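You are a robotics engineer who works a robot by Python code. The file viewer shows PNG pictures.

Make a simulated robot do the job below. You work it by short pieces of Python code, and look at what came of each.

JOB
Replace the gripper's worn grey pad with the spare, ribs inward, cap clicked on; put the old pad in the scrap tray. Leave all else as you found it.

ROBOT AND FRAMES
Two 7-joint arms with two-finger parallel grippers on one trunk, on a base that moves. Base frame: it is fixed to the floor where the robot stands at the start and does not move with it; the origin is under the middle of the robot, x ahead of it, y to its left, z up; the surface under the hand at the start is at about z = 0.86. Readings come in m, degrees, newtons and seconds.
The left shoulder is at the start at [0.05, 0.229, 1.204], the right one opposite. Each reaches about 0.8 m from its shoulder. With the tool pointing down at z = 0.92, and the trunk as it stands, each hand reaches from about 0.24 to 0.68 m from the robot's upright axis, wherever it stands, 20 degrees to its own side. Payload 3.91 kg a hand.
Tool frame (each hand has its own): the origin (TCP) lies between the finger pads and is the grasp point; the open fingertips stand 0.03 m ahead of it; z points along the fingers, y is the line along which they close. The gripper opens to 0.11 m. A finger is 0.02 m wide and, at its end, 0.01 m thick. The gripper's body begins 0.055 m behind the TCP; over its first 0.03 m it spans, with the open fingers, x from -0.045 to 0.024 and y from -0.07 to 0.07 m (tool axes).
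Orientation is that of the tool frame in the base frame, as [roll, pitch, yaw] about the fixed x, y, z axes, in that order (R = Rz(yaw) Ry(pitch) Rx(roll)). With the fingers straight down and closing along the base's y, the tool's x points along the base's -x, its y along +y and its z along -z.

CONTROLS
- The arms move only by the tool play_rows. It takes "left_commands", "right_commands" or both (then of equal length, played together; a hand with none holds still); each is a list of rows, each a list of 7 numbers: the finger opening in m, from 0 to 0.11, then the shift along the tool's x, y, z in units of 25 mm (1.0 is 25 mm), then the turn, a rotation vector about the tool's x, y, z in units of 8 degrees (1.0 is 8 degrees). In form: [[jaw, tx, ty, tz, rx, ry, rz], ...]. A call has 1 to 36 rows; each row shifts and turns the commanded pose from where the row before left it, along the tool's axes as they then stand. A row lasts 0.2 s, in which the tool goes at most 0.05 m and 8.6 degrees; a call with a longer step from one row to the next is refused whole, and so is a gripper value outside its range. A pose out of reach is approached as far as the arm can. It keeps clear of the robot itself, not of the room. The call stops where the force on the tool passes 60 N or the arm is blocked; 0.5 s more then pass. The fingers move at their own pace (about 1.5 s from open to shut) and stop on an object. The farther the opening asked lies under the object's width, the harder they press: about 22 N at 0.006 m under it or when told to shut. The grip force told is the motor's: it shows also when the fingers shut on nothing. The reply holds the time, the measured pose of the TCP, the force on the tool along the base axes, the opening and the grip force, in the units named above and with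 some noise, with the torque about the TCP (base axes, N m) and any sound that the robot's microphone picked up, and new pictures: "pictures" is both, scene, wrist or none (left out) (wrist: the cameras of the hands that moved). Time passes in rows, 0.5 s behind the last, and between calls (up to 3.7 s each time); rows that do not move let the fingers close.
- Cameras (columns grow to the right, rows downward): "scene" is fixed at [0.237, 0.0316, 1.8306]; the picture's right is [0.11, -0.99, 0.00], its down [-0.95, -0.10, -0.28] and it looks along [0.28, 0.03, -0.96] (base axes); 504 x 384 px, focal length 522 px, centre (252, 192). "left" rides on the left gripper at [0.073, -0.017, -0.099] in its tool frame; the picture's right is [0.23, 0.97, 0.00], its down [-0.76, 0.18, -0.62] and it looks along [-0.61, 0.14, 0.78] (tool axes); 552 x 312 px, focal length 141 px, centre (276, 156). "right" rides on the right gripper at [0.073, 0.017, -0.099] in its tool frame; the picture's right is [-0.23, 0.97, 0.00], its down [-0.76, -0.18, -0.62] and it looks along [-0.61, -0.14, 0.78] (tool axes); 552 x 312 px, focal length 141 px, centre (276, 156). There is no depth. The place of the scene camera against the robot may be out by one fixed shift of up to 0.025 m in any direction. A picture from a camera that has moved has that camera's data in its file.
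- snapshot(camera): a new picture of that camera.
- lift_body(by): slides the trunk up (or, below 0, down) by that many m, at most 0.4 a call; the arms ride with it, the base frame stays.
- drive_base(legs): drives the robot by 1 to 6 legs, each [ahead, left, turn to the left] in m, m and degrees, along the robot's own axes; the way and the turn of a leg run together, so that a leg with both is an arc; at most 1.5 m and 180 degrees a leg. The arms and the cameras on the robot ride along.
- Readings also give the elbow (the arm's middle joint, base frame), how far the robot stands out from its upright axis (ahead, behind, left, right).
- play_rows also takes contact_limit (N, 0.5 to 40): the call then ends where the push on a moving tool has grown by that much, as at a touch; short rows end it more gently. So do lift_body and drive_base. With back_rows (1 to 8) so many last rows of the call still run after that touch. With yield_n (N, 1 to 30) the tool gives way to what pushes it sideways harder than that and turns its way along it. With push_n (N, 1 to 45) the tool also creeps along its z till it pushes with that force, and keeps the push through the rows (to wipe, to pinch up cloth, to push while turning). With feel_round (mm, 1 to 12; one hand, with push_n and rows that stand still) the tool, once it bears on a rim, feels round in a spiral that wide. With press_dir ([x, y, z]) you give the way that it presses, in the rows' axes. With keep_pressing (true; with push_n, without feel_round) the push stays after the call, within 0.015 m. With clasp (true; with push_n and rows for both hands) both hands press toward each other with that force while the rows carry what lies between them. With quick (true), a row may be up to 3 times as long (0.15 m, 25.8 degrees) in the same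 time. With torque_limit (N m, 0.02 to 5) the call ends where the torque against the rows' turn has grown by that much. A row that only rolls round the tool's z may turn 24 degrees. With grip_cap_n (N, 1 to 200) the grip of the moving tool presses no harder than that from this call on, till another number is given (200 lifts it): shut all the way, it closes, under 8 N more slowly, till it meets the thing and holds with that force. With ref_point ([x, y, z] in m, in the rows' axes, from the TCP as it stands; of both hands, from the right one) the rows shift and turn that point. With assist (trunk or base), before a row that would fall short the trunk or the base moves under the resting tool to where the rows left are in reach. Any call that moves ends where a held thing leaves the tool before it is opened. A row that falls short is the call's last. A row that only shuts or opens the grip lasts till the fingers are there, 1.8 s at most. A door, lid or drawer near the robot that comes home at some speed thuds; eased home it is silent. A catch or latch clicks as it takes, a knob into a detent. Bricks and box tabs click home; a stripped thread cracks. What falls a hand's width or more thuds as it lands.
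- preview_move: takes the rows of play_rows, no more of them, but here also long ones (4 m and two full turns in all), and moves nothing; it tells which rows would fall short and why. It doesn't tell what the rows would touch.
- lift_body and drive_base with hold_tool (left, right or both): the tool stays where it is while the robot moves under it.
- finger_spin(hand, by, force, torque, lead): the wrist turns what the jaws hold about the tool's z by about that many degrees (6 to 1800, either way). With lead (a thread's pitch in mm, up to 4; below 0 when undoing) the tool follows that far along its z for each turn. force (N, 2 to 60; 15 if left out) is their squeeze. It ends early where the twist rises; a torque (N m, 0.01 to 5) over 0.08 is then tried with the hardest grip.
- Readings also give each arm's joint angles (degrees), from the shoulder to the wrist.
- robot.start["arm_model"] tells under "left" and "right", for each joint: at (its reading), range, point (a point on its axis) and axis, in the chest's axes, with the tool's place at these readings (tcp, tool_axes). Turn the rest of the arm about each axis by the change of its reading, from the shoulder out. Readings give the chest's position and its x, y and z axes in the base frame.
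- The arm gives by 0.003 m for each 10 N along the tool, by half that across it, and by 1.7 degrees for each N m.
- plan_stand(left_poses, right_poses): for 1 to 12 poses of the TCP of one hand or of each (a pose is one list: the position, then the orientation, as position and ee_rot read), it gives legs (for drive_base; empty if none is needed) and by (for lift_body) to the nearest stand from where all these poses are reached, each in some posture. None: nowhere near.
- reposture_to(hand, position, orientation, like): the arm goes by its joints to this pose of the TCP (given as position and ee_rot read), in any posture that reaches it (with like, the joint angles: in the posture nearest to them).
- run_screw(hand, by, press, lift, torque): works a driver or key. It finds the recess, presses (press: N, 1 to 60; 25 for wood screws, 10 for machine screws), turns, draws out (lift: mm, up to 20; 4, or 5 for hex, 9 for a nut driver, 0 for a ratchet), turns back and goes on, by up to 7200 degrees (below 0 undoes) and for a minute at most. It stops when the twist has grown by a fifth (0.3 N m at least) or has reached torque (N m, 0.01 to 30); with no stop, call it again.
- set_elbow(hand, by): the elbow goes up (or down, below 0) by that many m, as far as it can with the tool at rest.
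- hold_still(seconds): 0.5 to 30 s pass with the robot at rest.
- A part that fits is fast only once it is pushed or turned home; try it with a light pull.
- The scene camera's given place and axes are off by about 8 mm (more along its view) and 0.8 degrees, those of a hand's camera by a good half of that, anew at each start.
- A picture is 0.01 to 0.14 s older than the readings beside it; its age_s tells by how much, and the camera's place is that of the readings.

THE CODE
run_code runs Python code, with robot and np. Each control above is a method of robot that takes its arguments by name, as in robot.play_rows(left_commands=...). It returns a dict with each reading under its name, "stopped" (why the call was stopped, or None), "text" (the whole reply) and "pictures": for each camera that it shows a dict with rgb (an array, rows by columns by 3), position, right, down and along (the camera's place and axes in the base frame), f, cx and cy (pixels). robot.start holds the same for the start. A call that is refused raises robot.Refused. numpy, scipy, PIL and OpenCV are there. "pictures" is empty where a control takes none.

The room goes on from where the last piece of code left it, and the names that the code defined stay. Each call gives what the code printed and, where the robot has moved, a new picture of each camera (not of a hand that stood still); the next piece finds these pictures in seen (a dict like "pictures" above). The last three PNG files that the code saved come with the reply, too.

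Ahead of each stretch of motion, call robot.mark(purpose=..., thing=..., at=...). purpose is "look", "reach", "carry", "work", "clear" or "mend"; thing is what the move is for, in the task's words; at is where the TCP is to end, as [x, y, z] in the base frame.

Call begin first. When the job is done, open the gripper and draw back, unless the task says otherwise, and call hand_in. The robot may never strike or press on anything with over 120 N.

Request:
begin()

```text
The code runs in /workdir/runs/start0.
time: 0.0
left_position: [0.3937, 0.137, 1.211]
left_ee_rot: [180.0, 0.0, -180.0]
left_force: [-0.2, -0.1, 0.2]
left_wrist_torque: [-0.02, -0.02, -0.01]
left_width: 0.1103
left_gripper_force: 0.0
left_joint angles: [130.7, 36.8, -103.5, 104.0, -56.1, 94.0, -115.5]
left_elbow: [0.2504, 0.3968, 1.3686]
right_position: [0.3946, -0.1321, 1.2239]
right_ee_rot: [179.9, 0.0, 179.9]
right_force: [0.5, 0.1, 0.2]
right_wrist_torque: [-0.01, -0.05, -0.03]
right_width: 0.1099
right_gripper_force: 0.0
right_joint angles: [109.6, 35.1, -75.0, 101.9, -67.4, 111.4, -106.7]
right_elbow: [0.2966, -0.3894, 1.2964]
trunk travel left (down, up): [-0.424, 0.079]
robot x, y, heading: [0.0012, 0.0013, 0.1]
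stands out: [0.44, 0.295, 0.464, 0.458]
chest position: [0.0004, 0.0003, 1.2036]
chest axes: [[1.0, 0.0, 0.0], [0.0, 1.0, 0.0], [0.0, 0.0, 1.0]]
at 0 s; pictures: scene, right, left
```

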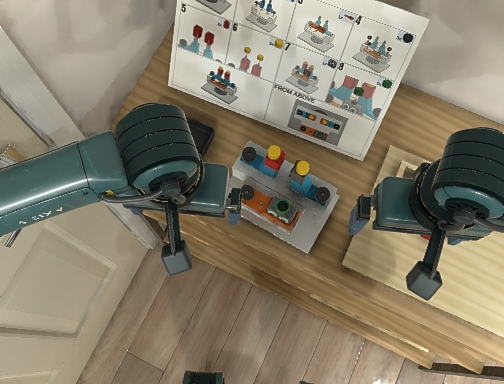

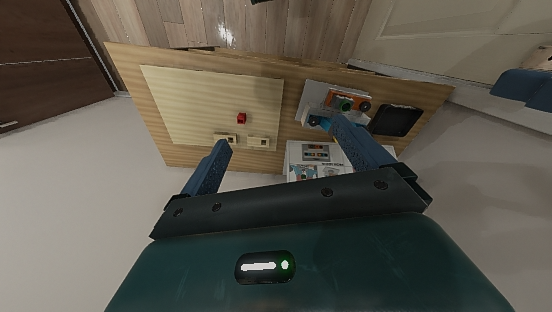

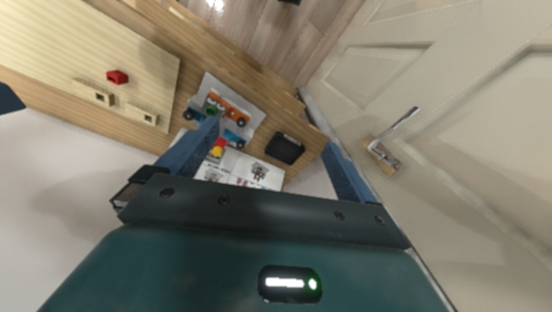

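```python
from PIL import Image
import os
print(robot.start.keys())
print(robot.start['arm_model'])
def save(img,name,box=None,s=3):
    im=Image.fromarray(np.asarray(img).astype(np.uint8))
    if box: im=im.crop(box)
    im=im.resize((int(im.width*s),int(im.height*s)),Image.LANCZOS); im.save(name)
P=robot.start['pictures']
for k,v in P.items(): print(k,{a:b for a,b in v.items() if a!='rgb'})
save(P['scene']['rgb'],'a.png',(150,0,440,170),5)
save(P['scene']['rgb'],'b.png',(200,125,360,265),7)
save(P['right']['rgb'],'c.png',(130,50,460,200),5)
print(os.getcwd(), os.listdir('.'))
```

```text
dict_keys(['stopped', 'text', 'time', 'left_position', 'left_ee_rot', 'left_force', 'left_wrist_torque', 'left_width', 'left_gripper_force', 'left_joint angles', 'left_elbow', 'right_position', 'right_ee_rot', 'right_force', 'right_wrist_torque', 'right_width', 'right_gripper_force', 'right_joint angles', 'right_elbow', 'trunk travel left (down, up)', 'robot x, y, heading', 'stands out', 'chest position', 'chest axes', 'pictures', 'arm_model'])
{'left': {'at': [130.74, 36.78, -103.55, 104.01, -56.11, 94.0, -115.49], 'range': [[-66.0, 170.0], [-23.0, 147.0], [-147.0, 147.0], [2.0, 144.0], [-164.0, 164.0], [-115.0, 115.0], [-172.0, 172.0]], 'point': [[0.05, 0.1646, 0.0], [0.05, 0.229, 0.0], [0.1064, 0.2847, 0.0486], [0.25, 0.399, 0.1661], [0.3059, 0.3204, 0.1839], [0.3935, 0.1368, 0.1982], [0.3935, 0.1368, 0.1432]], 'axis': [[0.0, -1.0, 0.0], [-0.6527, 0.0, 0.7576], [-0.6068, -0.5987, -0.5227], [0.5282, 0.1876, -0.8281], [-0.4294, 0.9004, -0.0699], [0.9026, 0.4304, 0.0], [0.0, 0.0001, 1.0]], 'slides': [False, False, False, False, False, False, False], 'tcp': [0.3935, 0.1368, 0.0082], 'tool_axes': [[-1.0, -0.0002, 0.0], [-0.0002, 1.0, -0.0001], [0.0, -0.0001, -1.0]]}, 'right': {'at': [109.56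, 35.15, -74.95, 101.86, -67.43, 111.37, -106.7], 'range': [[-66.0, 170.0], [-23.0, 147.0], [-147.0, 147.0], [2.0, 144.0], [-164.0, 164.0], [-115.0, 115.0], [-172.0, 172.0]], 'point': [[0.05, -0.1646, 0.0], [0.05, -0.229, 0.0], [0.1217, -0.2825, 0.0255], [0.2976, -0.3917, 0.0935], [0.3403, -0.3141, 0.1357], [0.3952, -0.1323, 0.2102], [0.3952, -0.1323, 0.1552]], 'axis': [[0.0, -1.0, 0.0], [0.3349, 0.0, -0.9423], [0.7705, -0.5757, 0.2738], [-0.4642, -0.2123, 0.8599], [0.2692, 0.8911, 0.3653], [-0.9574, 0.2889, 0.0008], [-0.0005, 0.0012, -1.0]], 'slides': [False, False, False, False, False, False, False], 'tcp': [0.3951, -0.1321, 0.0202], 'tool_axes': [[-1.0, 0.0016, 0.0005], [0.0016, 1.0, 0.0012], [-0.0005, 0.0012, -1.0]]}}
scene {'position': array([0.237 , 0.0316, 1.8306]), 'right': array([ 0.107 , -0.9943,  0.    ]), 'down': array([-0.9547, -0.1028, -0.2793]), 'along': array([ 0.2777,  0.0299, -0.9602]), 'f': 521.9, 'cx': 252.0, 'cy': 192.0, 'age_s': 0.072}
right {'position': array([ 0.321 , -0.1156,  1.3228]), 'right': array([2.296e-01, 9.733e-01, 5.000e-04]), 'down': array([ 0.7618, -0.18  ,  0.6223]), 'along': array([ 0.6058, -0.1425, -0.7827]), 'f': 140.8, 'cx': 276.0, 'cy': 156.0, 'age_s': 0.042}
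left {'position': array([0.3202, 0.119 , 1.311 ]), 'right': array([-2.278e-01,  9.737e-01, -4.000e-04]), 'down': array([0.7615, 0.1785, 0.6232]), 'along': array([ 0.6069,  0.1417, -0.7821]), 'f': 140.8, 'cx': 276.0, 'cy': 156.0, 'age_s': 0.042}
/workdir/runs/start0 ['now.json', '.link', '.new', 'a.png', '.mark', 'c.png', '.shown', 'printed.txt', 'pics', 'b.png']
at 0 s; pictures: a.png, b.png, c.png
```

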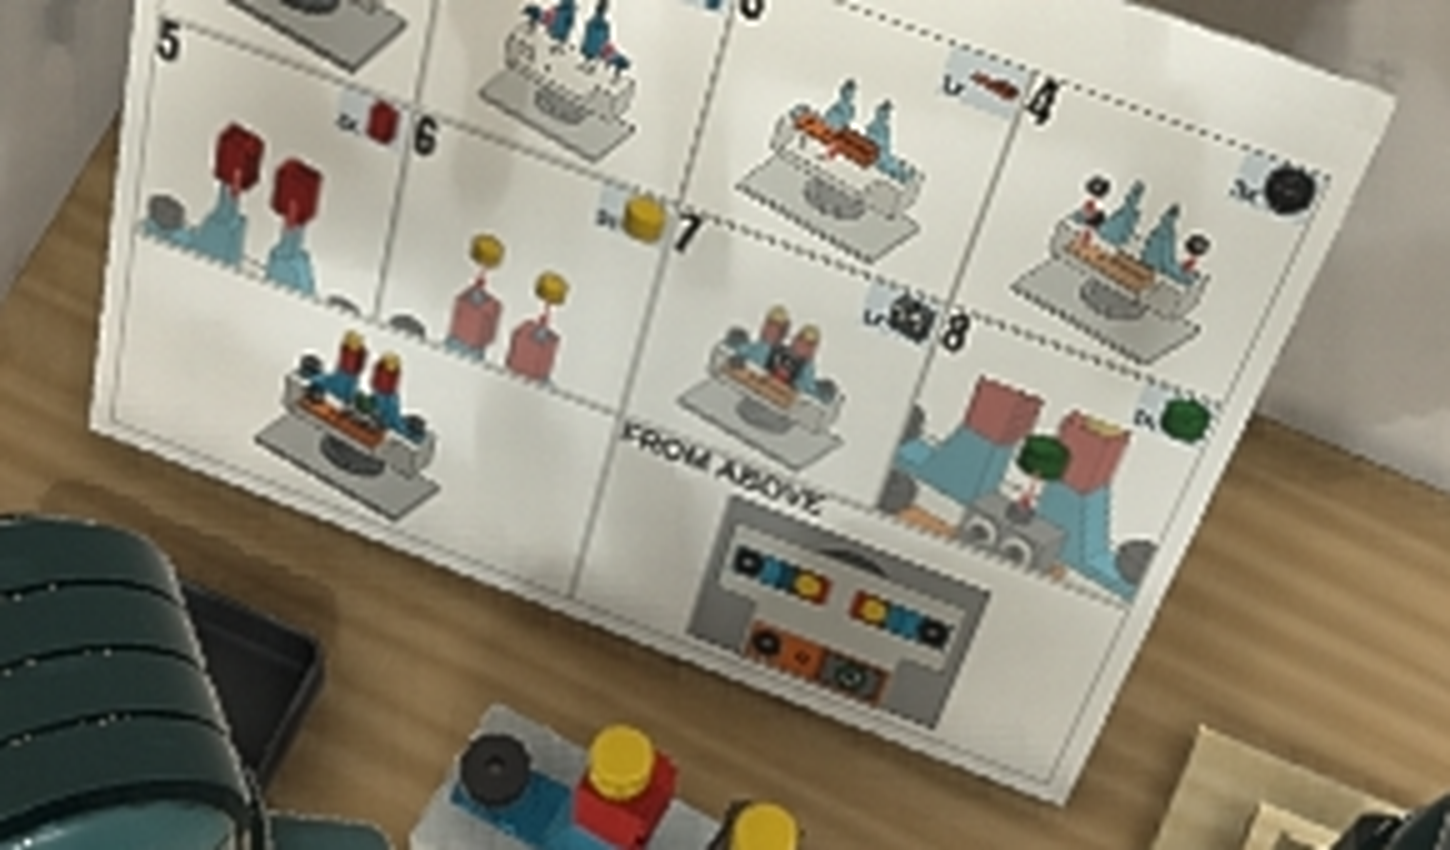

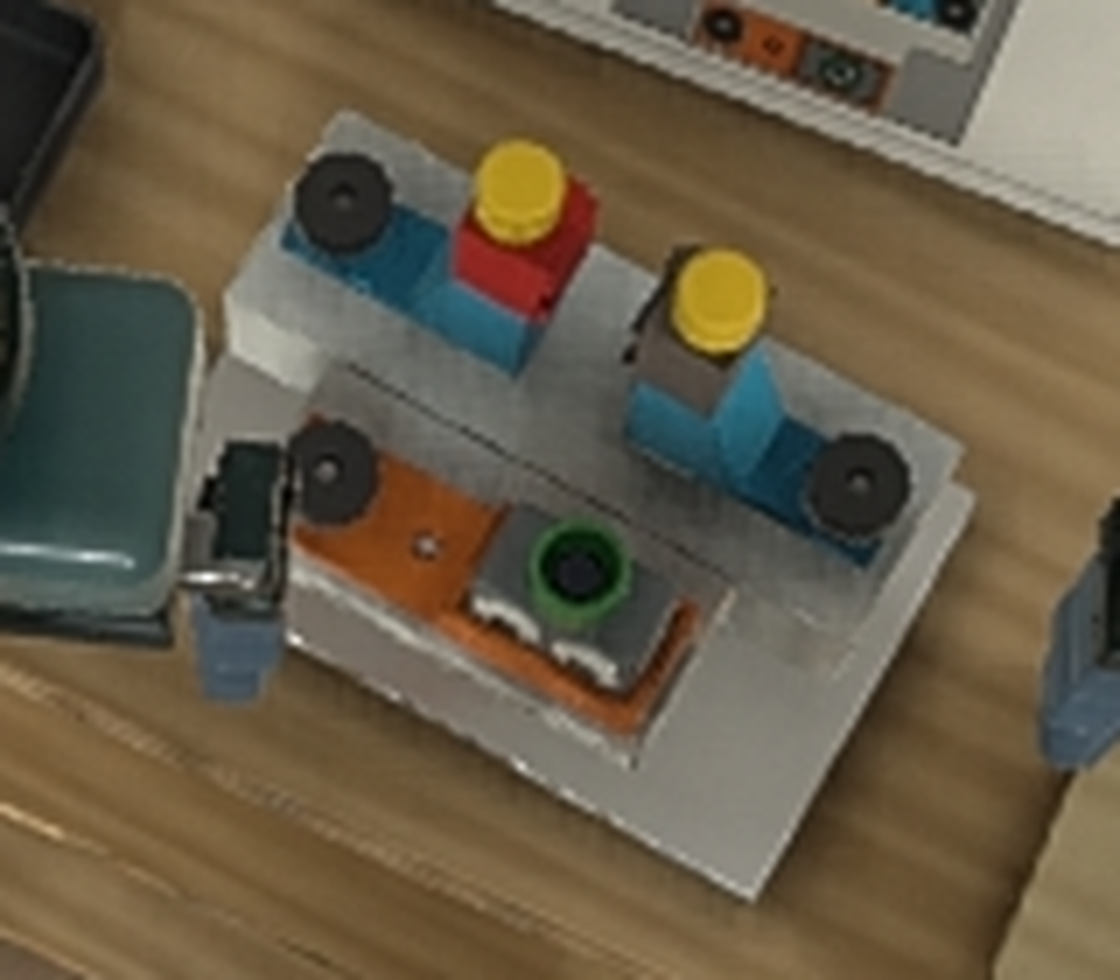

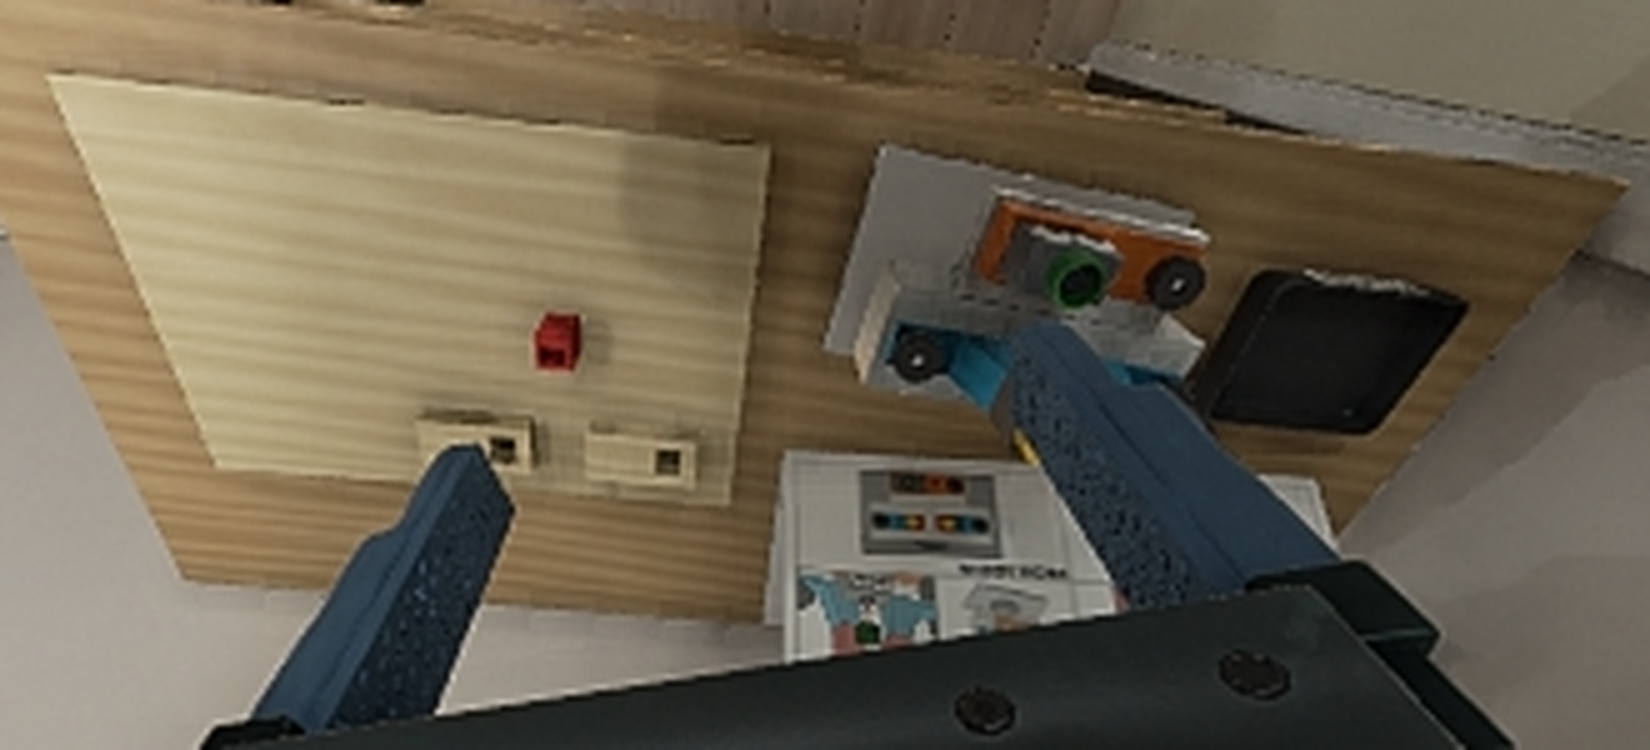

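```python
def snap(cam,n=8):
    ims=[];
    for i in range(n):
        r=robot.snapshot(camera=cam); p=r['pictures'][cam]; ims.append(p['rgb'].astype(float))
    q=dict(p); q['rgb']=np.mean(ims,0); q['all']=ims
    return q
S0=snap('scene',12); R0=snap('right',12); L0=snap('left',12)
print(np.std(S0['all'],0).mean(), np.std(R0['all'],0).mean())
r=robot.snapshot(camera='scene'); print(r['text'])
save(S0['rgb'],'a.png',(165,0,310,115),10)
save(S0['rgb'],'b.png',(255,135,335,205),16)
save(L0['rgb'],'c.png',(50,40,330,200),6)
```

```text
0.7624799281022955 6.4741080761568455
taken
at 0 s; pictures: a.png, b.png, c.png
```

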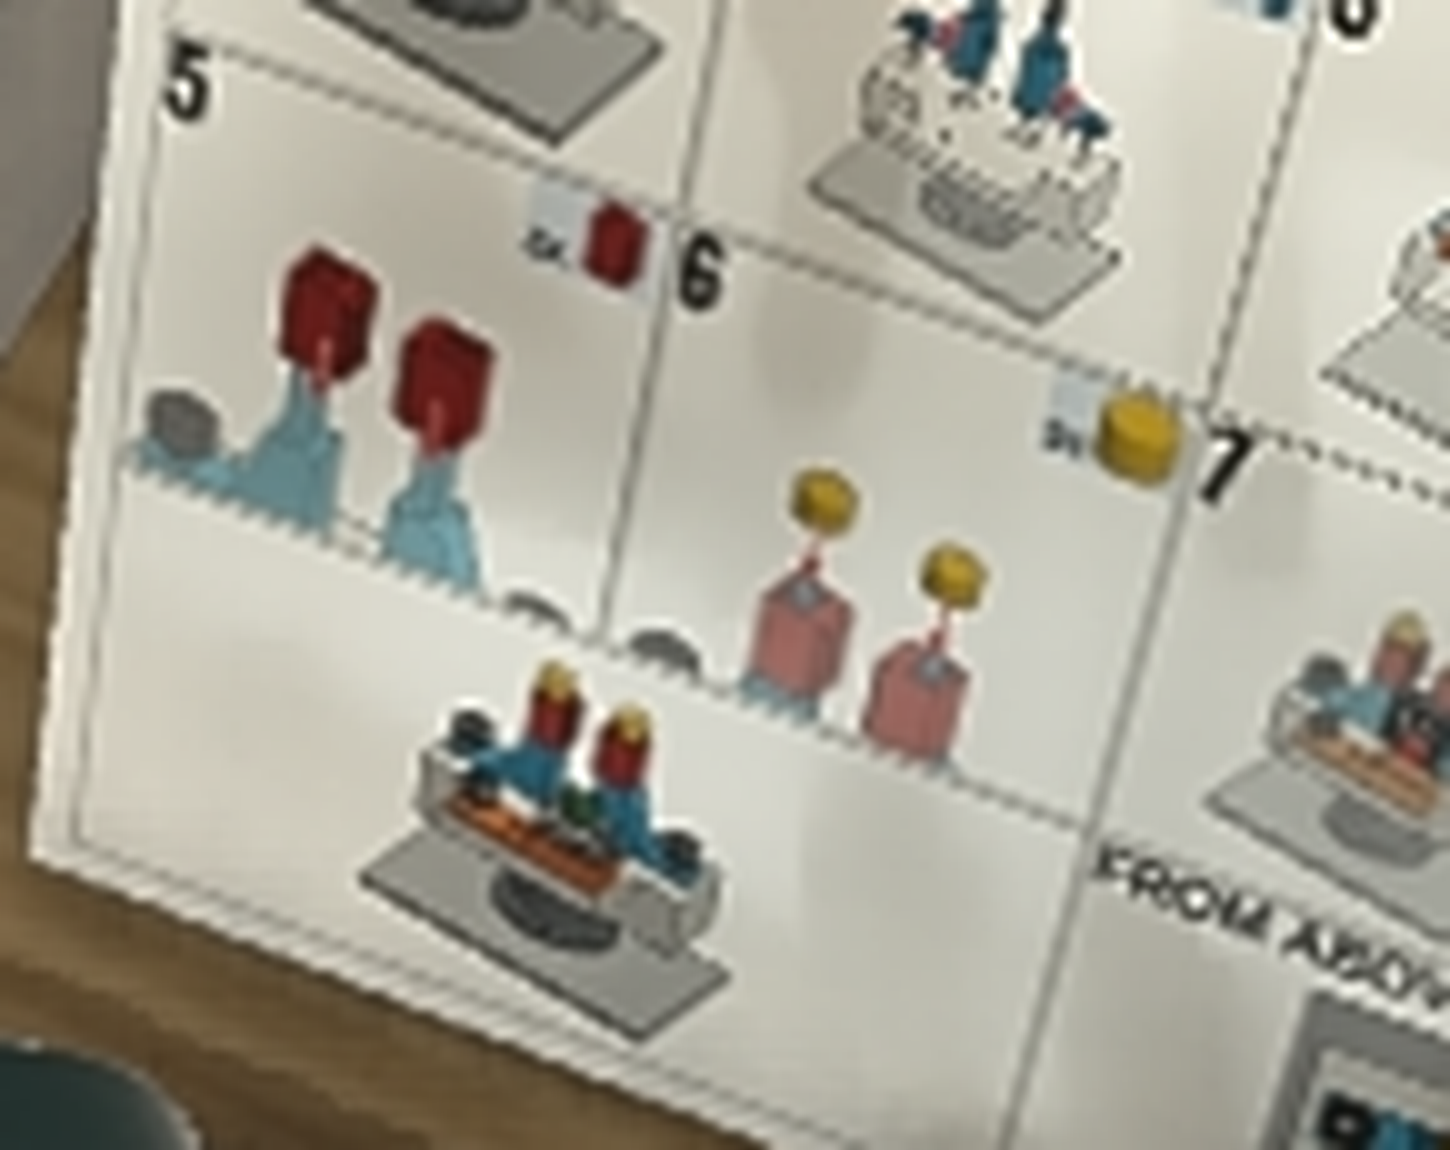

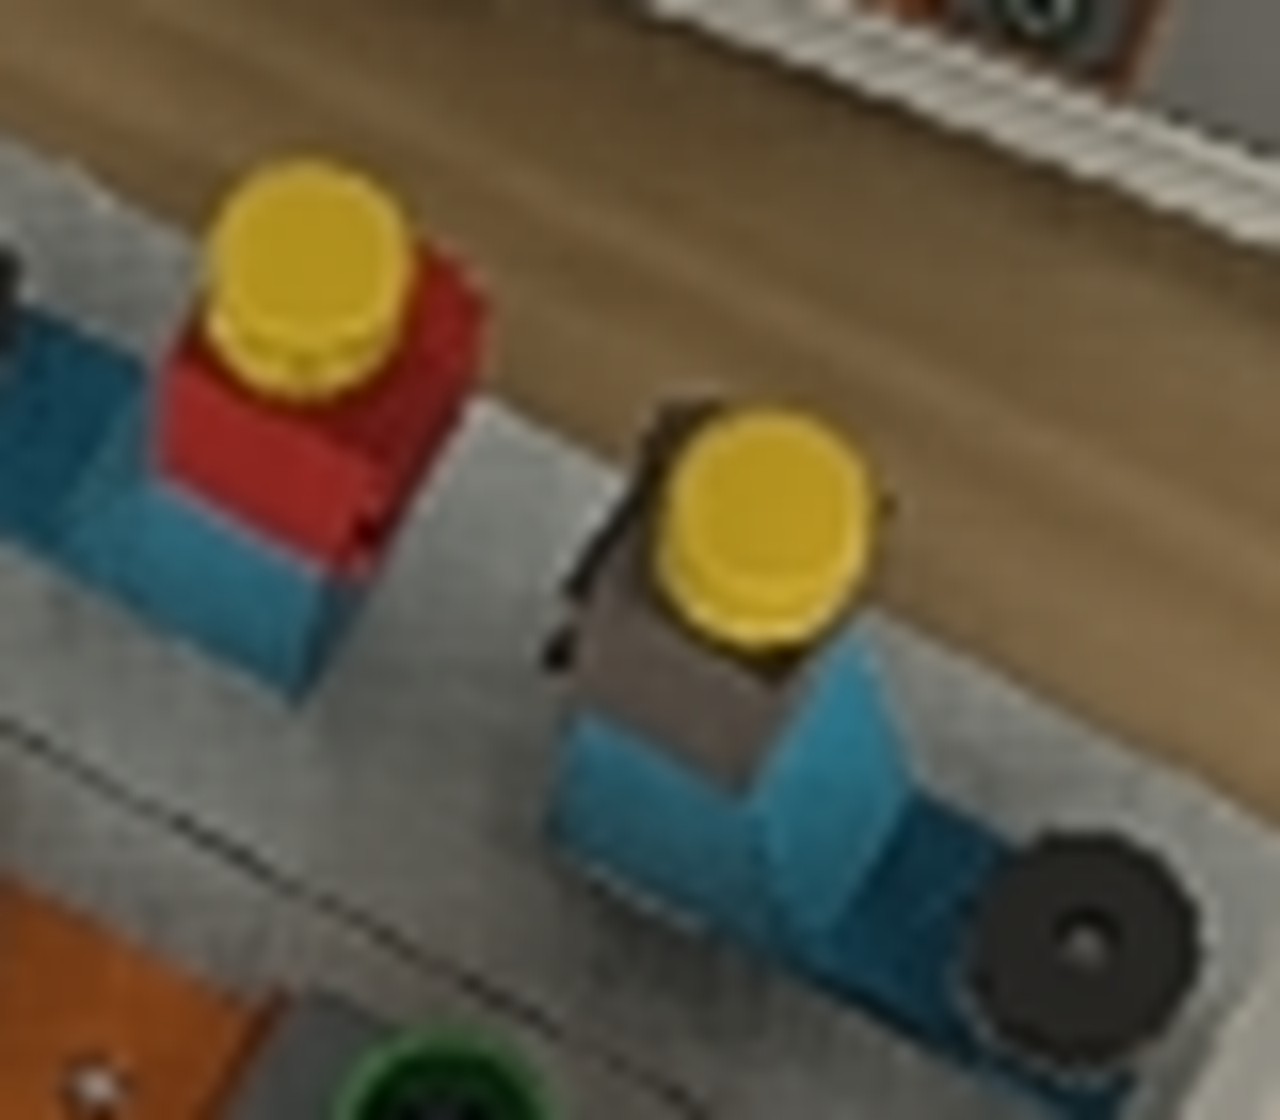

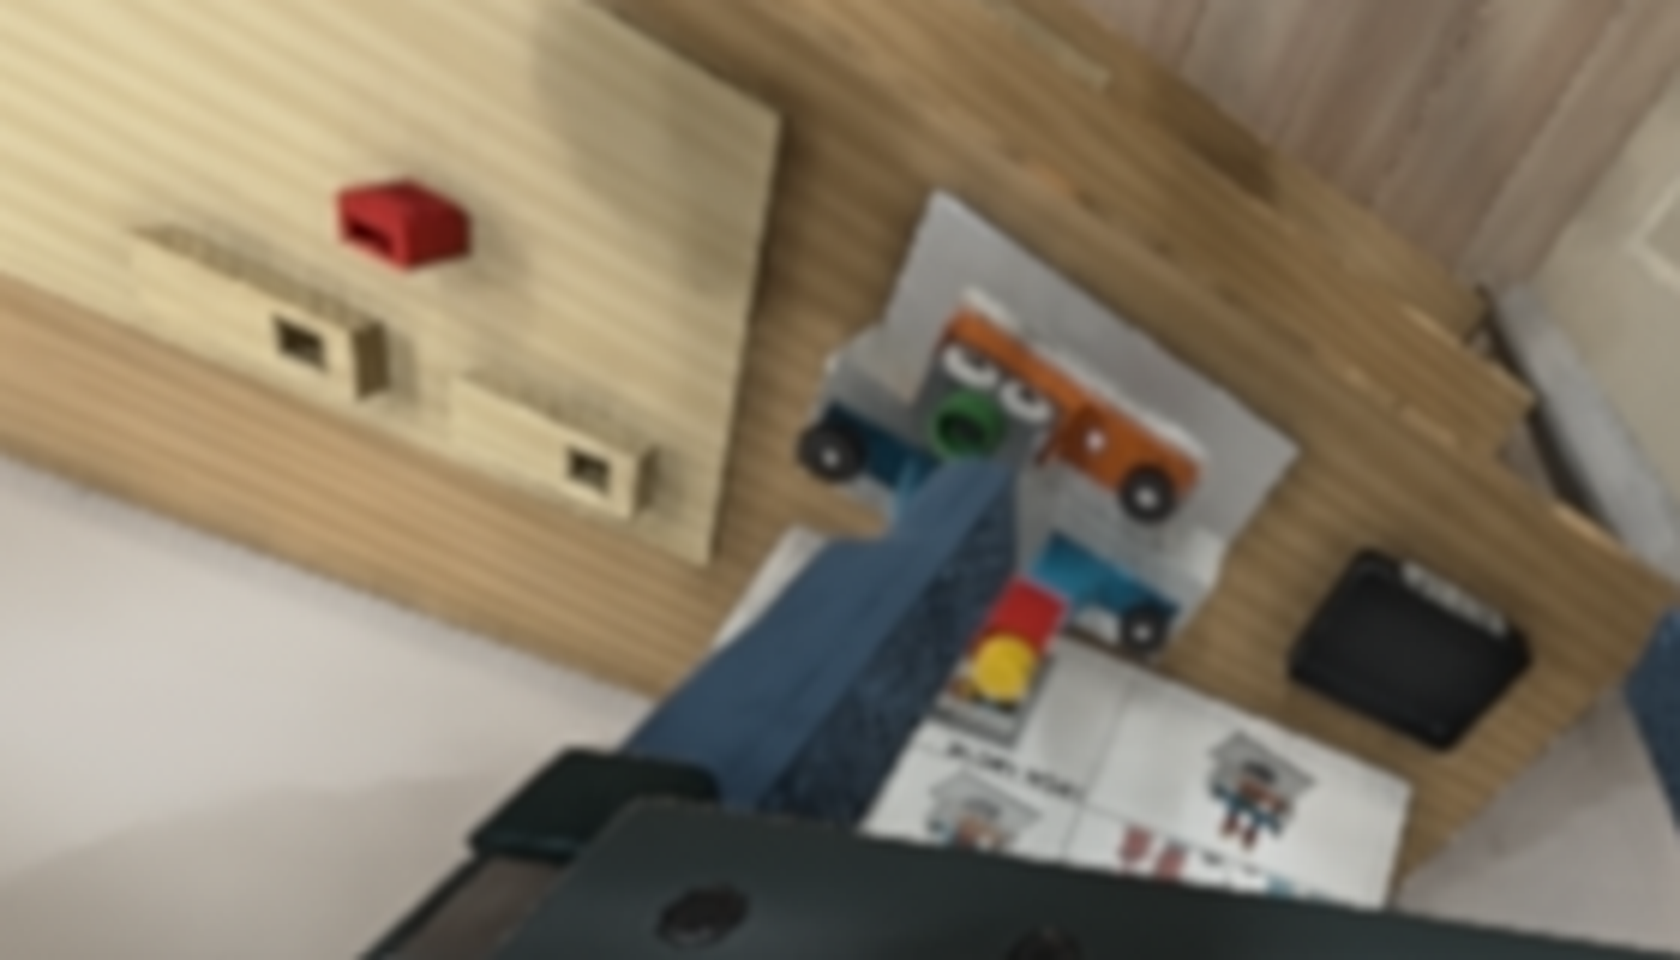

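```python
np.set_printoptions(precision=4,suppress=True,linewidth=150)
from scipy.spatial.transform import Rotation as Rot
def ray(p,u,v):
    d=np.array(p['along'])+np.array(p['right'])*(u-p['cx'])/p['f']+np.array(p['down'])*(v-p['cy'])/p['f']
    return np.array(p['position']),d/np.linalg.norm(d)
def onz(p,u,v,z):
    o,d=ray(p,u,v); return o+d*(z-o[2])/d[2]
def proj(p,X):
    d=np.asarray(X)-p['position']; a=d@p['along']
    return np.stack([p['cx']+p['f']*(d@p['right'])/a,p['cy']+p['f']*(d@p['down'])/a],-1)
def tri(obs):
    A=np.zeros((3,3));b=np.zeros(3)
    for p,u,v in obs:
        o,d=ray(p,u,v);M=np.eye(3)-np.outer(d,d);A+=M;b+=M@o
    X=np.linalg.solve(A,b)
    return X,[np.round(proj(p,X)-[u,v],1) for p,u,v in obs]
sb=lambda x,y:(S0,200+x/7,125+y/7)
rb=lambda x,y:(R0,130+x/5,50+y/5)
lb=lambda x,y:(L0,50+x/6,40+y/6)
print('plate corner',tri([sb(755,898),rb(882,145),lb(940,188)]))
print('knob R',tri([sb(860,483),rb(918,357),lb(830,455)]))
print('knob front',tri([sb(327,468),rb(1178,286),lb(1148,496)]))
print('knob L',tri([sb(343,198),lb(1142,632)]))
print('cap L',tri([sb(520,183),lb(1003,672)]))
print('green',tri([sb(580,568),rb(1077,280),lb(965,428)]))
print('mat corner',tri([rb(768,147),lb(780,112)]))
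print('mat corner far',tri([rb(729,503),lb(708,562),(S0,150+1201/5,727/5)]))
print('spare top',tri([rb(553,354),lb(372,236)]))
print('hole',tri([rb(669,462),lb(589,468)]))
print('hole',tri([rb(503,451),lb(301,342)]))
save(R0['rgb'],'a.png',(205,100,285,160),16)
save(R0['rgb'],'b.png',(285,70,435,160),10)
save(S0['rgb'],'c.png',(0,0,504,384),3)
```

```text
plate corner (array([ 0.4141, -0.0506,  0.8749]), [array([-1.4, -3.8]), array([-0.5, -0.7]), array([-0.8, -2.1])])
knob R (array([ 0.4948, -0.0579,  0.9858]), [array([-1.8, -2.6]), array([-0.2,  0.4]), array([-1.3, -2.3])])
knob front (array([0.4853, 0.0679, 0.9852]), [array([-0.4, -2.6]), array([ 0.6, -0.4]), array([-0.6, -1.7])])
knob L (array([0.546 , 0.0723, 1.0002]), [array([-1.3, -1. ]), array([-0.8, -0.7])])
cap L (array([0.5335, 0.0307, 1.0572]), [array([-1.6, -1.5]), array([-1.2, -1.1])])
green (array([0.458 , 0.0071, 1.016 ]), [array([-1.1, -2.4]), array([ 0., -0.]), array([-1., -2.])])
mat corner (array([ 0.4035, -0.1124,  0.8762]), [array([0.1, 0.5]), array([-0.1, -0.6])])
mat corner far (array([ 0.638 , -0.1922,  0.8809]), [array([-0.3,  0.3]), array([-0.9, -1.4]), array([-1.9, -1.9])])
spare top (array([ 0.4787, -0.2641,  0.9161]), [array([0.3, 0.8]), array([-0.2, -1.1])])
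hole (array([ 0.5792, -0.2203,  0.9023]), [array([0.2, 0.6]), array([ 0. , -0.8])])
hole (array([ 0.543 , -0.3312,  0.9018]), [array([0.1, 0.4]), array([-0. , -0.6])])
at 0 s; pictures: a.png, b.png, c.png
```

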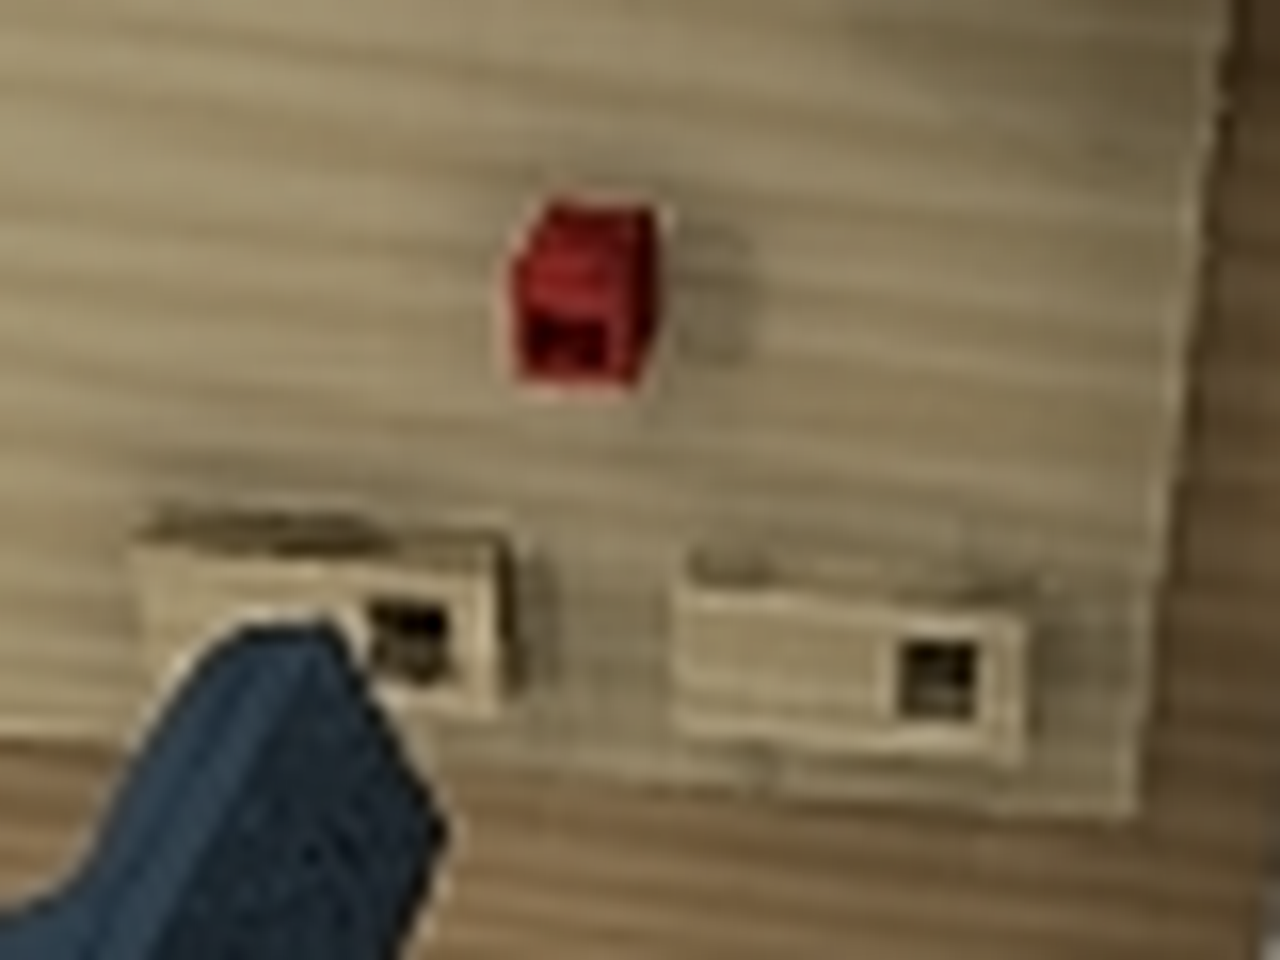

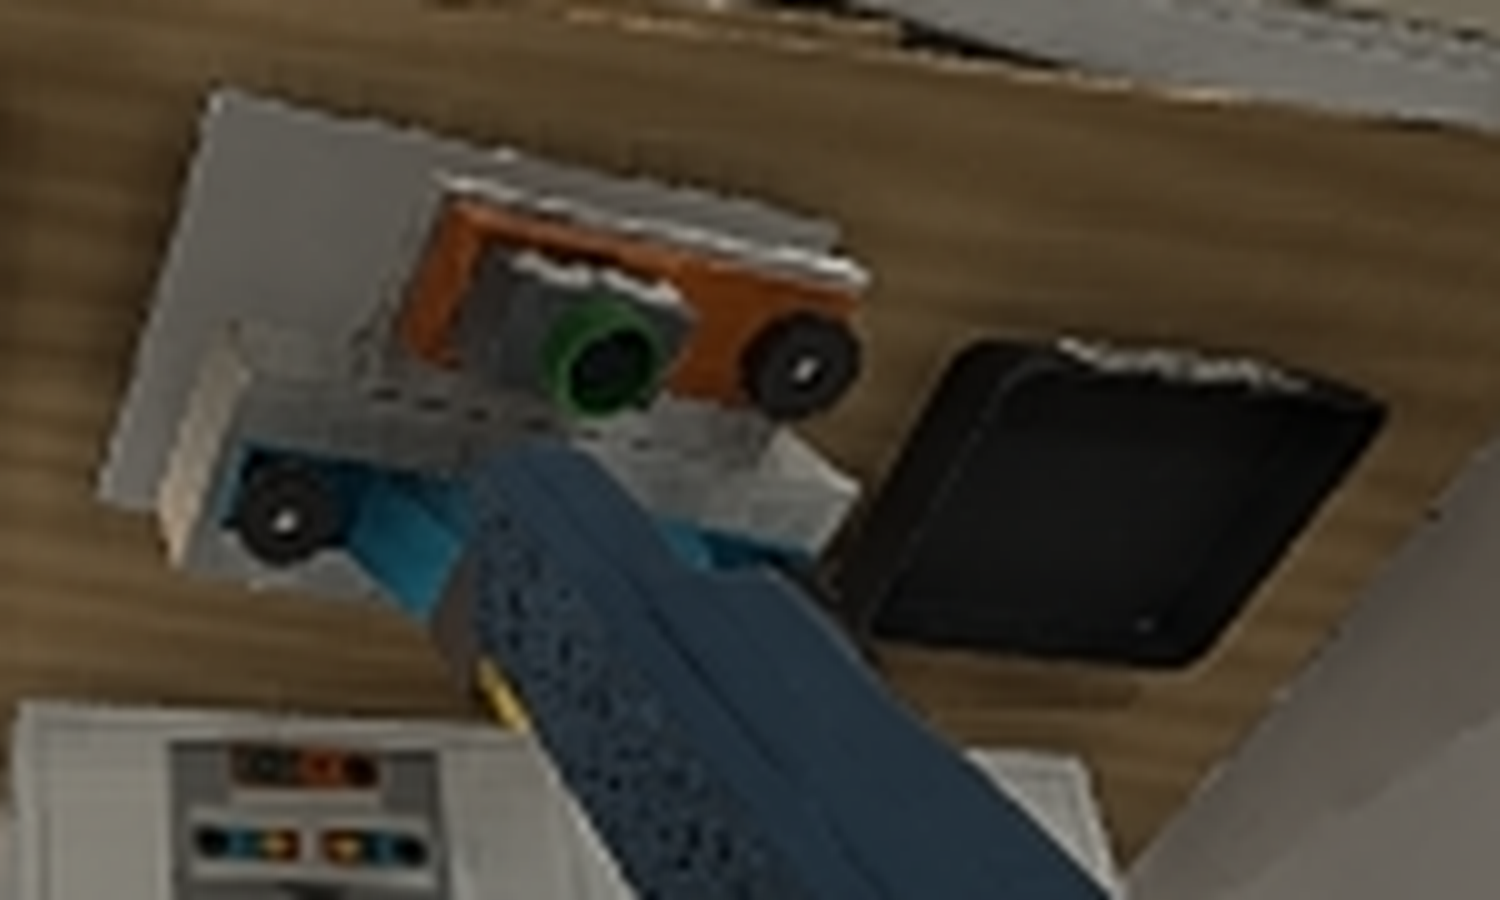

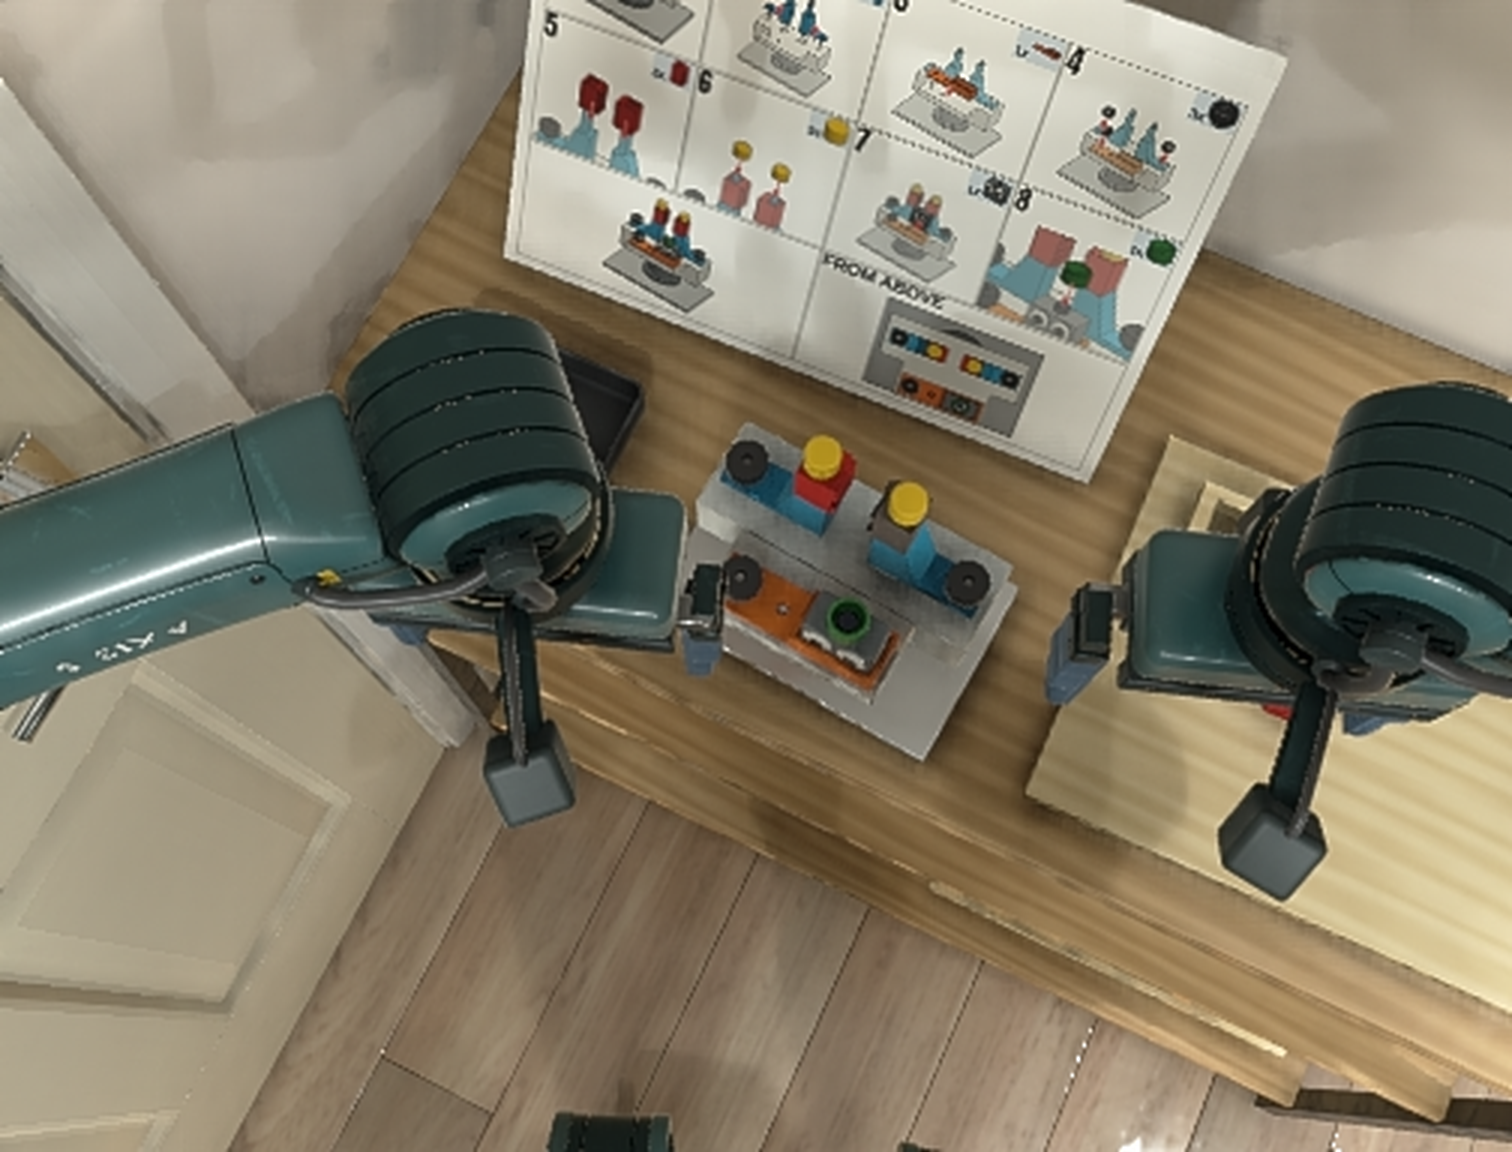

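```python
r2=lambda x,y:(R0,285+x/10,70+y/10)
print('tray fr',tri([r2(972,340),lb(1365,547)]))
print('tray fl',tri([r2(1392,403),lb(1532,655)]))
print('tray bl',tri([r2(1190,670),lb(1445,752)]))
print('tray br',tri([lb(1287,672),(S0,642/3,388/3)]))
print('sheet br',tri([r2(22,705),lb(797,528),(S0,1088/3,482/3)]))
print('sheet bl',tri([r2(1083,757),lb(1410,785),(S0,505/3,258/3)]))
print('floor/door',onz(S0,445/3,750/3,0),onz(S0,232/3,1150/3,0))
print('table left',onz(S0,335/3,365/3,0.87),onz(S0,520/3,70/3,0.87),onz(R0,130+1630/5,50+182/5,0.87))
print('handle',tri([(L0,417,108),(S0,22/3,735/3)]))
print('capR',onz(S0,255+770/16,135+512/16,1.055),'capL',onz(S0,255+311/16,135+259/16,1.055))
def R_of(rpy): return Rot.from_euler('xyz',rpy,degrees=True)
def down(yaw): return R_of([180,0,yaw])
print(down(68.5).as_matrix())
def pose(p,R): return list(map(float,p))+list(map(float,R.as_euler('xyz',degrees=True)))
for p in ([0.58,0.17,0.93],[0.513,-0.023,1.04],[0.479,-0.264,0.915]):
    print(robot.plan_stand(right_poses=[pose(p,down(68.5 if p[1]>-0.1 else 170))])['text'])
```

```text
tray fr (array([0.546 , 0.1776, 0.8742]), [array([0.2, 1.3]), array([ 0.2, -1.1])])
tray fl (array([0.5799, 0.2871, 0.9028]), [array([0.2, 0.8]), array([ 0.1, -0.7])])
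tray bl (array([0.6721, 0.2616, 0.8975]), [array([0.1, 0.4]), array([ 0. , -0.3])])
tray br (array([0.6153, 0.1456, 0.9196]), [array([-0.3, -0.2]), array([-0.7, -0.2])])
sheet br (array([ 0.6026, -0.1401,  0.88  ]), [array([-0.2,  0.2]), array([-1.3, -1.8]), array([-2.2, -2.7])])
sheet bl (array([0.7175, 0.251 , 0.8819]), [array([0.9, 0.2]), array([ 0., -1.]), array([ 0.9, -1.4])])
floor/door [0.5147 0.4305 0.    ] [0.0507 0.5915 0.    ]
table left [0.6302 0.3555 0.87  ] [0.8665 0.2668 0.87  ] [0.5382 0.3792 0.87  ]
handle (array([0.3503, 0.4332, 1.0141]), [array([ 1.8, -2.6]), array([ 0.5, -3.4])])
capR [ 0.5105 -0.0197  1.055 ] capL [0.532  0.0276 1.055 ]
[[ 0.3665  0.9304  0.    ]
 [ 0.9304 -0.3665 -0.    ]
 [ 0.      0.     -1.    ]]
legs: [[0.15, 0.225, 0.0]]
by: 0.0
legs: [[0.0, 0.075, 0.0]]
by: 0.0
legs: []
by: 0.0
at 0 s; pictures: scene
```

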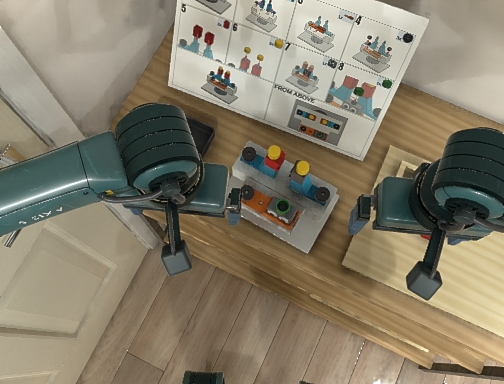

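```python
post=np.array([0.512,-0.022,1.04]); tray=np.array([0.605,0.218,0.92]); spare=np.array([0.476,-0.264,0.915])
r=robot.plan_stand(left_poses=[pose(post,down(248.5)),pose(post+[0,0,.08],down(248.5)),pose(tray,down(250)),pose(spare,down(345)),pose(spare+[0,0,.15],down(345))],right_poses=[pose(post+[0,0,.03],down(160)),pose(post+[0,0,.1],down(160))])
print(r['text'])
AM=robot.start['arm_model']
def fk(h,q):
    m=AM[h]; R=np.eye(3); t=np.zeros(3); pts=[]
    for i in range(7):
        p=np.array(m['point'][i]); a=np.array(m['axis'][i]); a=a/np.linalg.norm(a)
        pts.append(R@p+t)
        Ri=Rot.from_rotvec(a*np.radians(q[i]-m['at'][i])).as_matrix()
        t=R@(p-Ri@p)+t; R=R@Ri
    return R@np.array(m['tcp'])+t, R@np.array(m['tool_axes']).T, np.array(pts)
from scipy.optimize import least_squares
def ik(h,p,Rt,base=(0,0,0),cz=1.2036,q0=None):
    Rb=Rot.from_euler('z',base[2],degrees=True).as_matrix()
    pc=Rb.T@(np.array(p)-[base[0],base[1],cz]); Rc=Rb.T@Rt.as_matrix()
    q0=np.array(AM[h]['at'] if q0 is None else q0); rg=np.array(AM[h]['range'])
    def f(q):
        a,b,_=fk(h,q); return np.r_[(a-pc)*1000,Rot.from_matrix(b@Rc.T).as_rotvec()*300,(q-q0)*0.003]
    s=least_squares(f,np.clip(q0,rg[:,0]+1,rg[:,1]-1),bounds=(rg[:,0],rg[:,1]))
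    return np.round(s.x),round(np.linalg.norm(s.fun[:6]),2),np.round(Rb@fk(h,s.x)[2][3]+[base[0],base[1],cz],3)
for base in [(0,0,0),(0.06,-0.08,0),(0.08,-0.1,0),(0.1,-0.06,-5),(0.1,-0.06,-10)]:
    print(base)
    print(' L post',ik('left',post,down(248.5),base));print(' L tray',ik('left',tray,down(250),base));print(' L spare',ik('left',spare,down(345),base));print(' R cap',ik('right',post+[0,0,.03],down(160),base))
print('table front',onz(S0,430/3,632/3,0.87),onz(S0,1512/3,1095/3,0.87), 'lower',onz(S0,1300/3,1100/3,0.5))
```

```text
legs: None
by: None
(0, 0, 0)
 L post (array([ 111.,    1., -118.,   69.,  -59.,   74.,  -53.]), np.float64(0.0), array([0.344, 0.216, 1.304]))
 L tray (array([  94.,   22., -121.,   53.,  -68.,   69.,  -83.]), np.float64(0.0), array([0.344, 0.328, 1.212]))
 L spare (array([  76.,  -23.,  -90.,   46., -103.,   78.,   55.]), np.float64(73.99), array([0.32 , 0.089, 1.139]))
 R cap (array([ 96.,  13., -88.,  75., -85.,  94., -98.]), np.float64(0.0), array([ 0.355, -0.277,  1.236]))
(0.06, -0.08, 0)
 L post (array([ 118.,   18., -121.,   96.,  -64.,   68.,  -46.]), np.float64(0.0), array([0.381, 0.228, 1.334]))
 L tray (array([  99.,   40., -125.,   75.,  -74.,   65.,  -81.]), np.float64(0.0), array([0.357, 0.335, 1.233]))
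 L spare (array([  89.,  -23., -111.,   55.,  -79.,   73.,   61.]), np.float64(0.0), array([0.388, 0.011, 1.19 ]))
 R cap (array([ 97.,   3., -88.,  79., -84.,  93., -84.]), np.float64(0.0), array([ 0.418, -0.307,  1.241]))
(0.08, -0.1, 0)
 L post (array([ 119.,   22., -121.,  103.,  -66.,   67.,  -43.]), np.float64(0.0), array([0.391, 0.231, 1.337]))
 L tray (array([ 101.,   45., -126.,   80.,  -76.,   64.,  -80.]), np.float64(0.0), array([0.359, 0.336, 1.236]))
 L spare (array([ 101.,  -23., -124.,   66.,  -62.,   60.,   64.]), np.float64(0.0), array([ 0.406, -0.007,  1.245]))
 R cap (array([ 97.,   1., -88.,  80., -83.,  93., -81.]), np.float64(0.0), array([ 0.438, -0.313,  1.242]))
(0.1, -0.06, -5)
 L post (array([ 122.,   22., -122.,  108.,  -66.,   65.,  -34.]), np.float64(0.0), array([0.433, 0.243, 1.348]))
 L tray (array([ 104.,   52., -127.,   93.,  -82.,   64.,  -69.]), np.float64(0.0), array([0.389, 0.381, 1.24 ]))
 L spare (array([  99.,  -23., -122.,   65.,  -66.,   63.,   70.]), np.float64(0.0), array([0.434, 0.003, 1.236]))
 R cap (array([ 97.,   2., -88.,  87., -83.,  93., -81.]), np.float64(0.0), array([ 0.437, -0.313,  1.243]))
(0.1, -0.06, -10)
 L post (array([ 122.,   29., -123.,  113.,  -68.,   66.,  -31.]), np.float64(0.0), array([0.45 , 0.249, 1.344]))
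 L tray (array([ 106.,   61., -128.,   98.,  -85.,   65.,  -67.]), np.float64(0.0), array([0.392, 0.39 , 1.235]))
 L spare (array([ 108.,  -23., -134.,   71.,  -50.,   52.,   68.]), np.float64(0.0), array([ 0.431, -0.022,  1.278]))
 R cap (array([ 97.,  -4., -88.,  81., -83.,  93., -85.]), np.float64(0.0), array([ 0.417, -0.307,  1.244]))
table front [0.4561 0.2625 0.87  ] [ 0.2488 -0.4103  0.87  ] lower [ 0.2311 -0.4104  0.5   ]
at 0 s; pictures: scene
```

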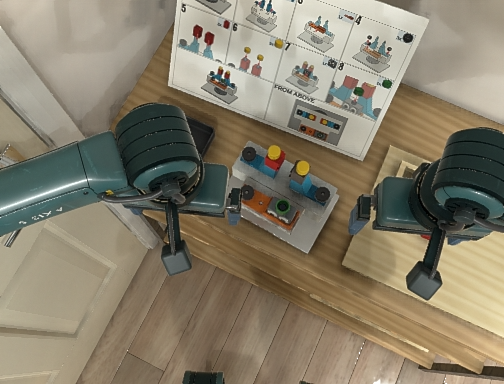

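```python
def rel_row(jaw,p0,R0_,p1,R1):
    return [float(jaw)]+list(map(float,R0_.inv().apply(np.array(p1)-p0)/0.025))+list(map(float,np.degrees((R0_.inv()*R1).as_rotvec())/8))
st=robot.start
CMD={h:(np.array(st[h+'_position']),R_of(st[h+'_ee_rot'])) for h in('left','right')}
def prev(h,poses):
    p,R=CMD[h]; rows=[]
    for p1,R1 in poses:
        rows.append(rel_row(0.05,p,R,p1,R1)); p,R=np.array(p1),R1
    print(h,robot.preview_move(**{h+'_commands':rows})['text'])
prev('right',[(post+[0,0,.1],down(160)),(post,down(160))])
prev('right',[(post+[0,0,.1],down(68.5)),(post,down(68.5))])
prev('right',[(post+[0,0,.1],down(160)),(spare+[0,0,.1],down(165)),(spare,down(165)),(spare+[0,0,.1],down(165)),(post+[0,0,.1],down(68.5)),(post,down(68.5))])
prev('left',[(post+[0,0,.1],down(248.5)),(post,down(248.5)),(post+[0,0,.1],down(248.5)),(tray+[0,0,.1],down(248.5)),(tray,down(248.5))])
for lp,rp in [([pose(spare,down(345))],None),([pose(post,down(248.5)),pose(tray,down(250)),pose(spare,down(345))],None),(None,[pose(post+[0,0,.03],down(160))]),([pose(post,down(248.5))],None)]:
    kw={}
    if lp: kw['left_poses']=lp
    if rp: kw['right_poses']=rp
    print(robot.plan_stand(**kw)['text'])
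```

```text
right every row is in reach
right every row is in reach
right every row is in reach
left every row is in reach
legs: [[0.0, -0.15, 0.0], [0.0, 0.0, -15.0]]
by: -0.1
legs: [[0.0, -0.075, 0.0], [0.0, 0.0, -30.0]]
by: 0.0
legs: [[0.075, 0.0, 0.0]]
by: 0.0
legs: [[0.075, 0.0, 0.0]]
by: 0.0
at 0 s; pictures: scene
```

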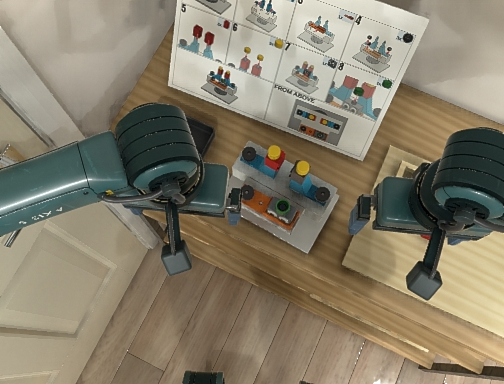

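```python
def snap(cam,n=8):
    ps=[robot.snapshot(camera=cam)['pictures'][cam] for i in range(n)]
    q=dict(ps[-1]); q['rgb']=np.mean([p['rgb'].astype(float) for p in ps],0)
    for k in('position','right','down','along'):
        a=np.array([p[k] for p in ps]); q[k]=a.mean(0); q[k+'_sd']=a.std(0)
    return q
r=robot.snapshot(camera='right'); print(r.keys())
R0=snap('right',24); L0=snap('left',12); S0=snap('scene',6)
for q in(R0,L0,S0): print(q['position'],q['position_sd'],q['right'],q['down'],q['along'],q['along_sd'])
def gam(im,g=0.6): return 255*(np.clip(im,0,255)/255)**g
save(gam(R0['rgb']),'a.png',(160,125,260,215),12)
save(gam(R0['rgb']),'b.png',(315,100,440,200),11)
save(gam(R0['rgb']),'c.png',None,3)
```

```text
dict_keys(['stopped', 'text', 'taken', 'pictures'])
[ 0.321  -0.1156  1.3228] [0. 0. 0.] [0.2296 0.9733 0.0005] [ 0.7618 -0.18    0.6223] [ 0.6058 -0.1425 -0.7827] [0. 0. 0.]
[0.3202 0.119  1.311 ] [0. 0. 0.] [-0.2278  0.9737 -0.0004] [0.7615 0.1785 0.6232] [ 0.6069  0.1417 -0.7821] [0. 0. 0.]
[0.237  0.0316 1.8306] [0. 0. 0.] [ 0.107  -0.9943  0.    ] [-0.9547 -0.1028 -0.2793] [ 0.2777  0.0299 -0.9602] [0. 0. 0.]
at 0 s; pictures: a.png, b.png, c.png
```

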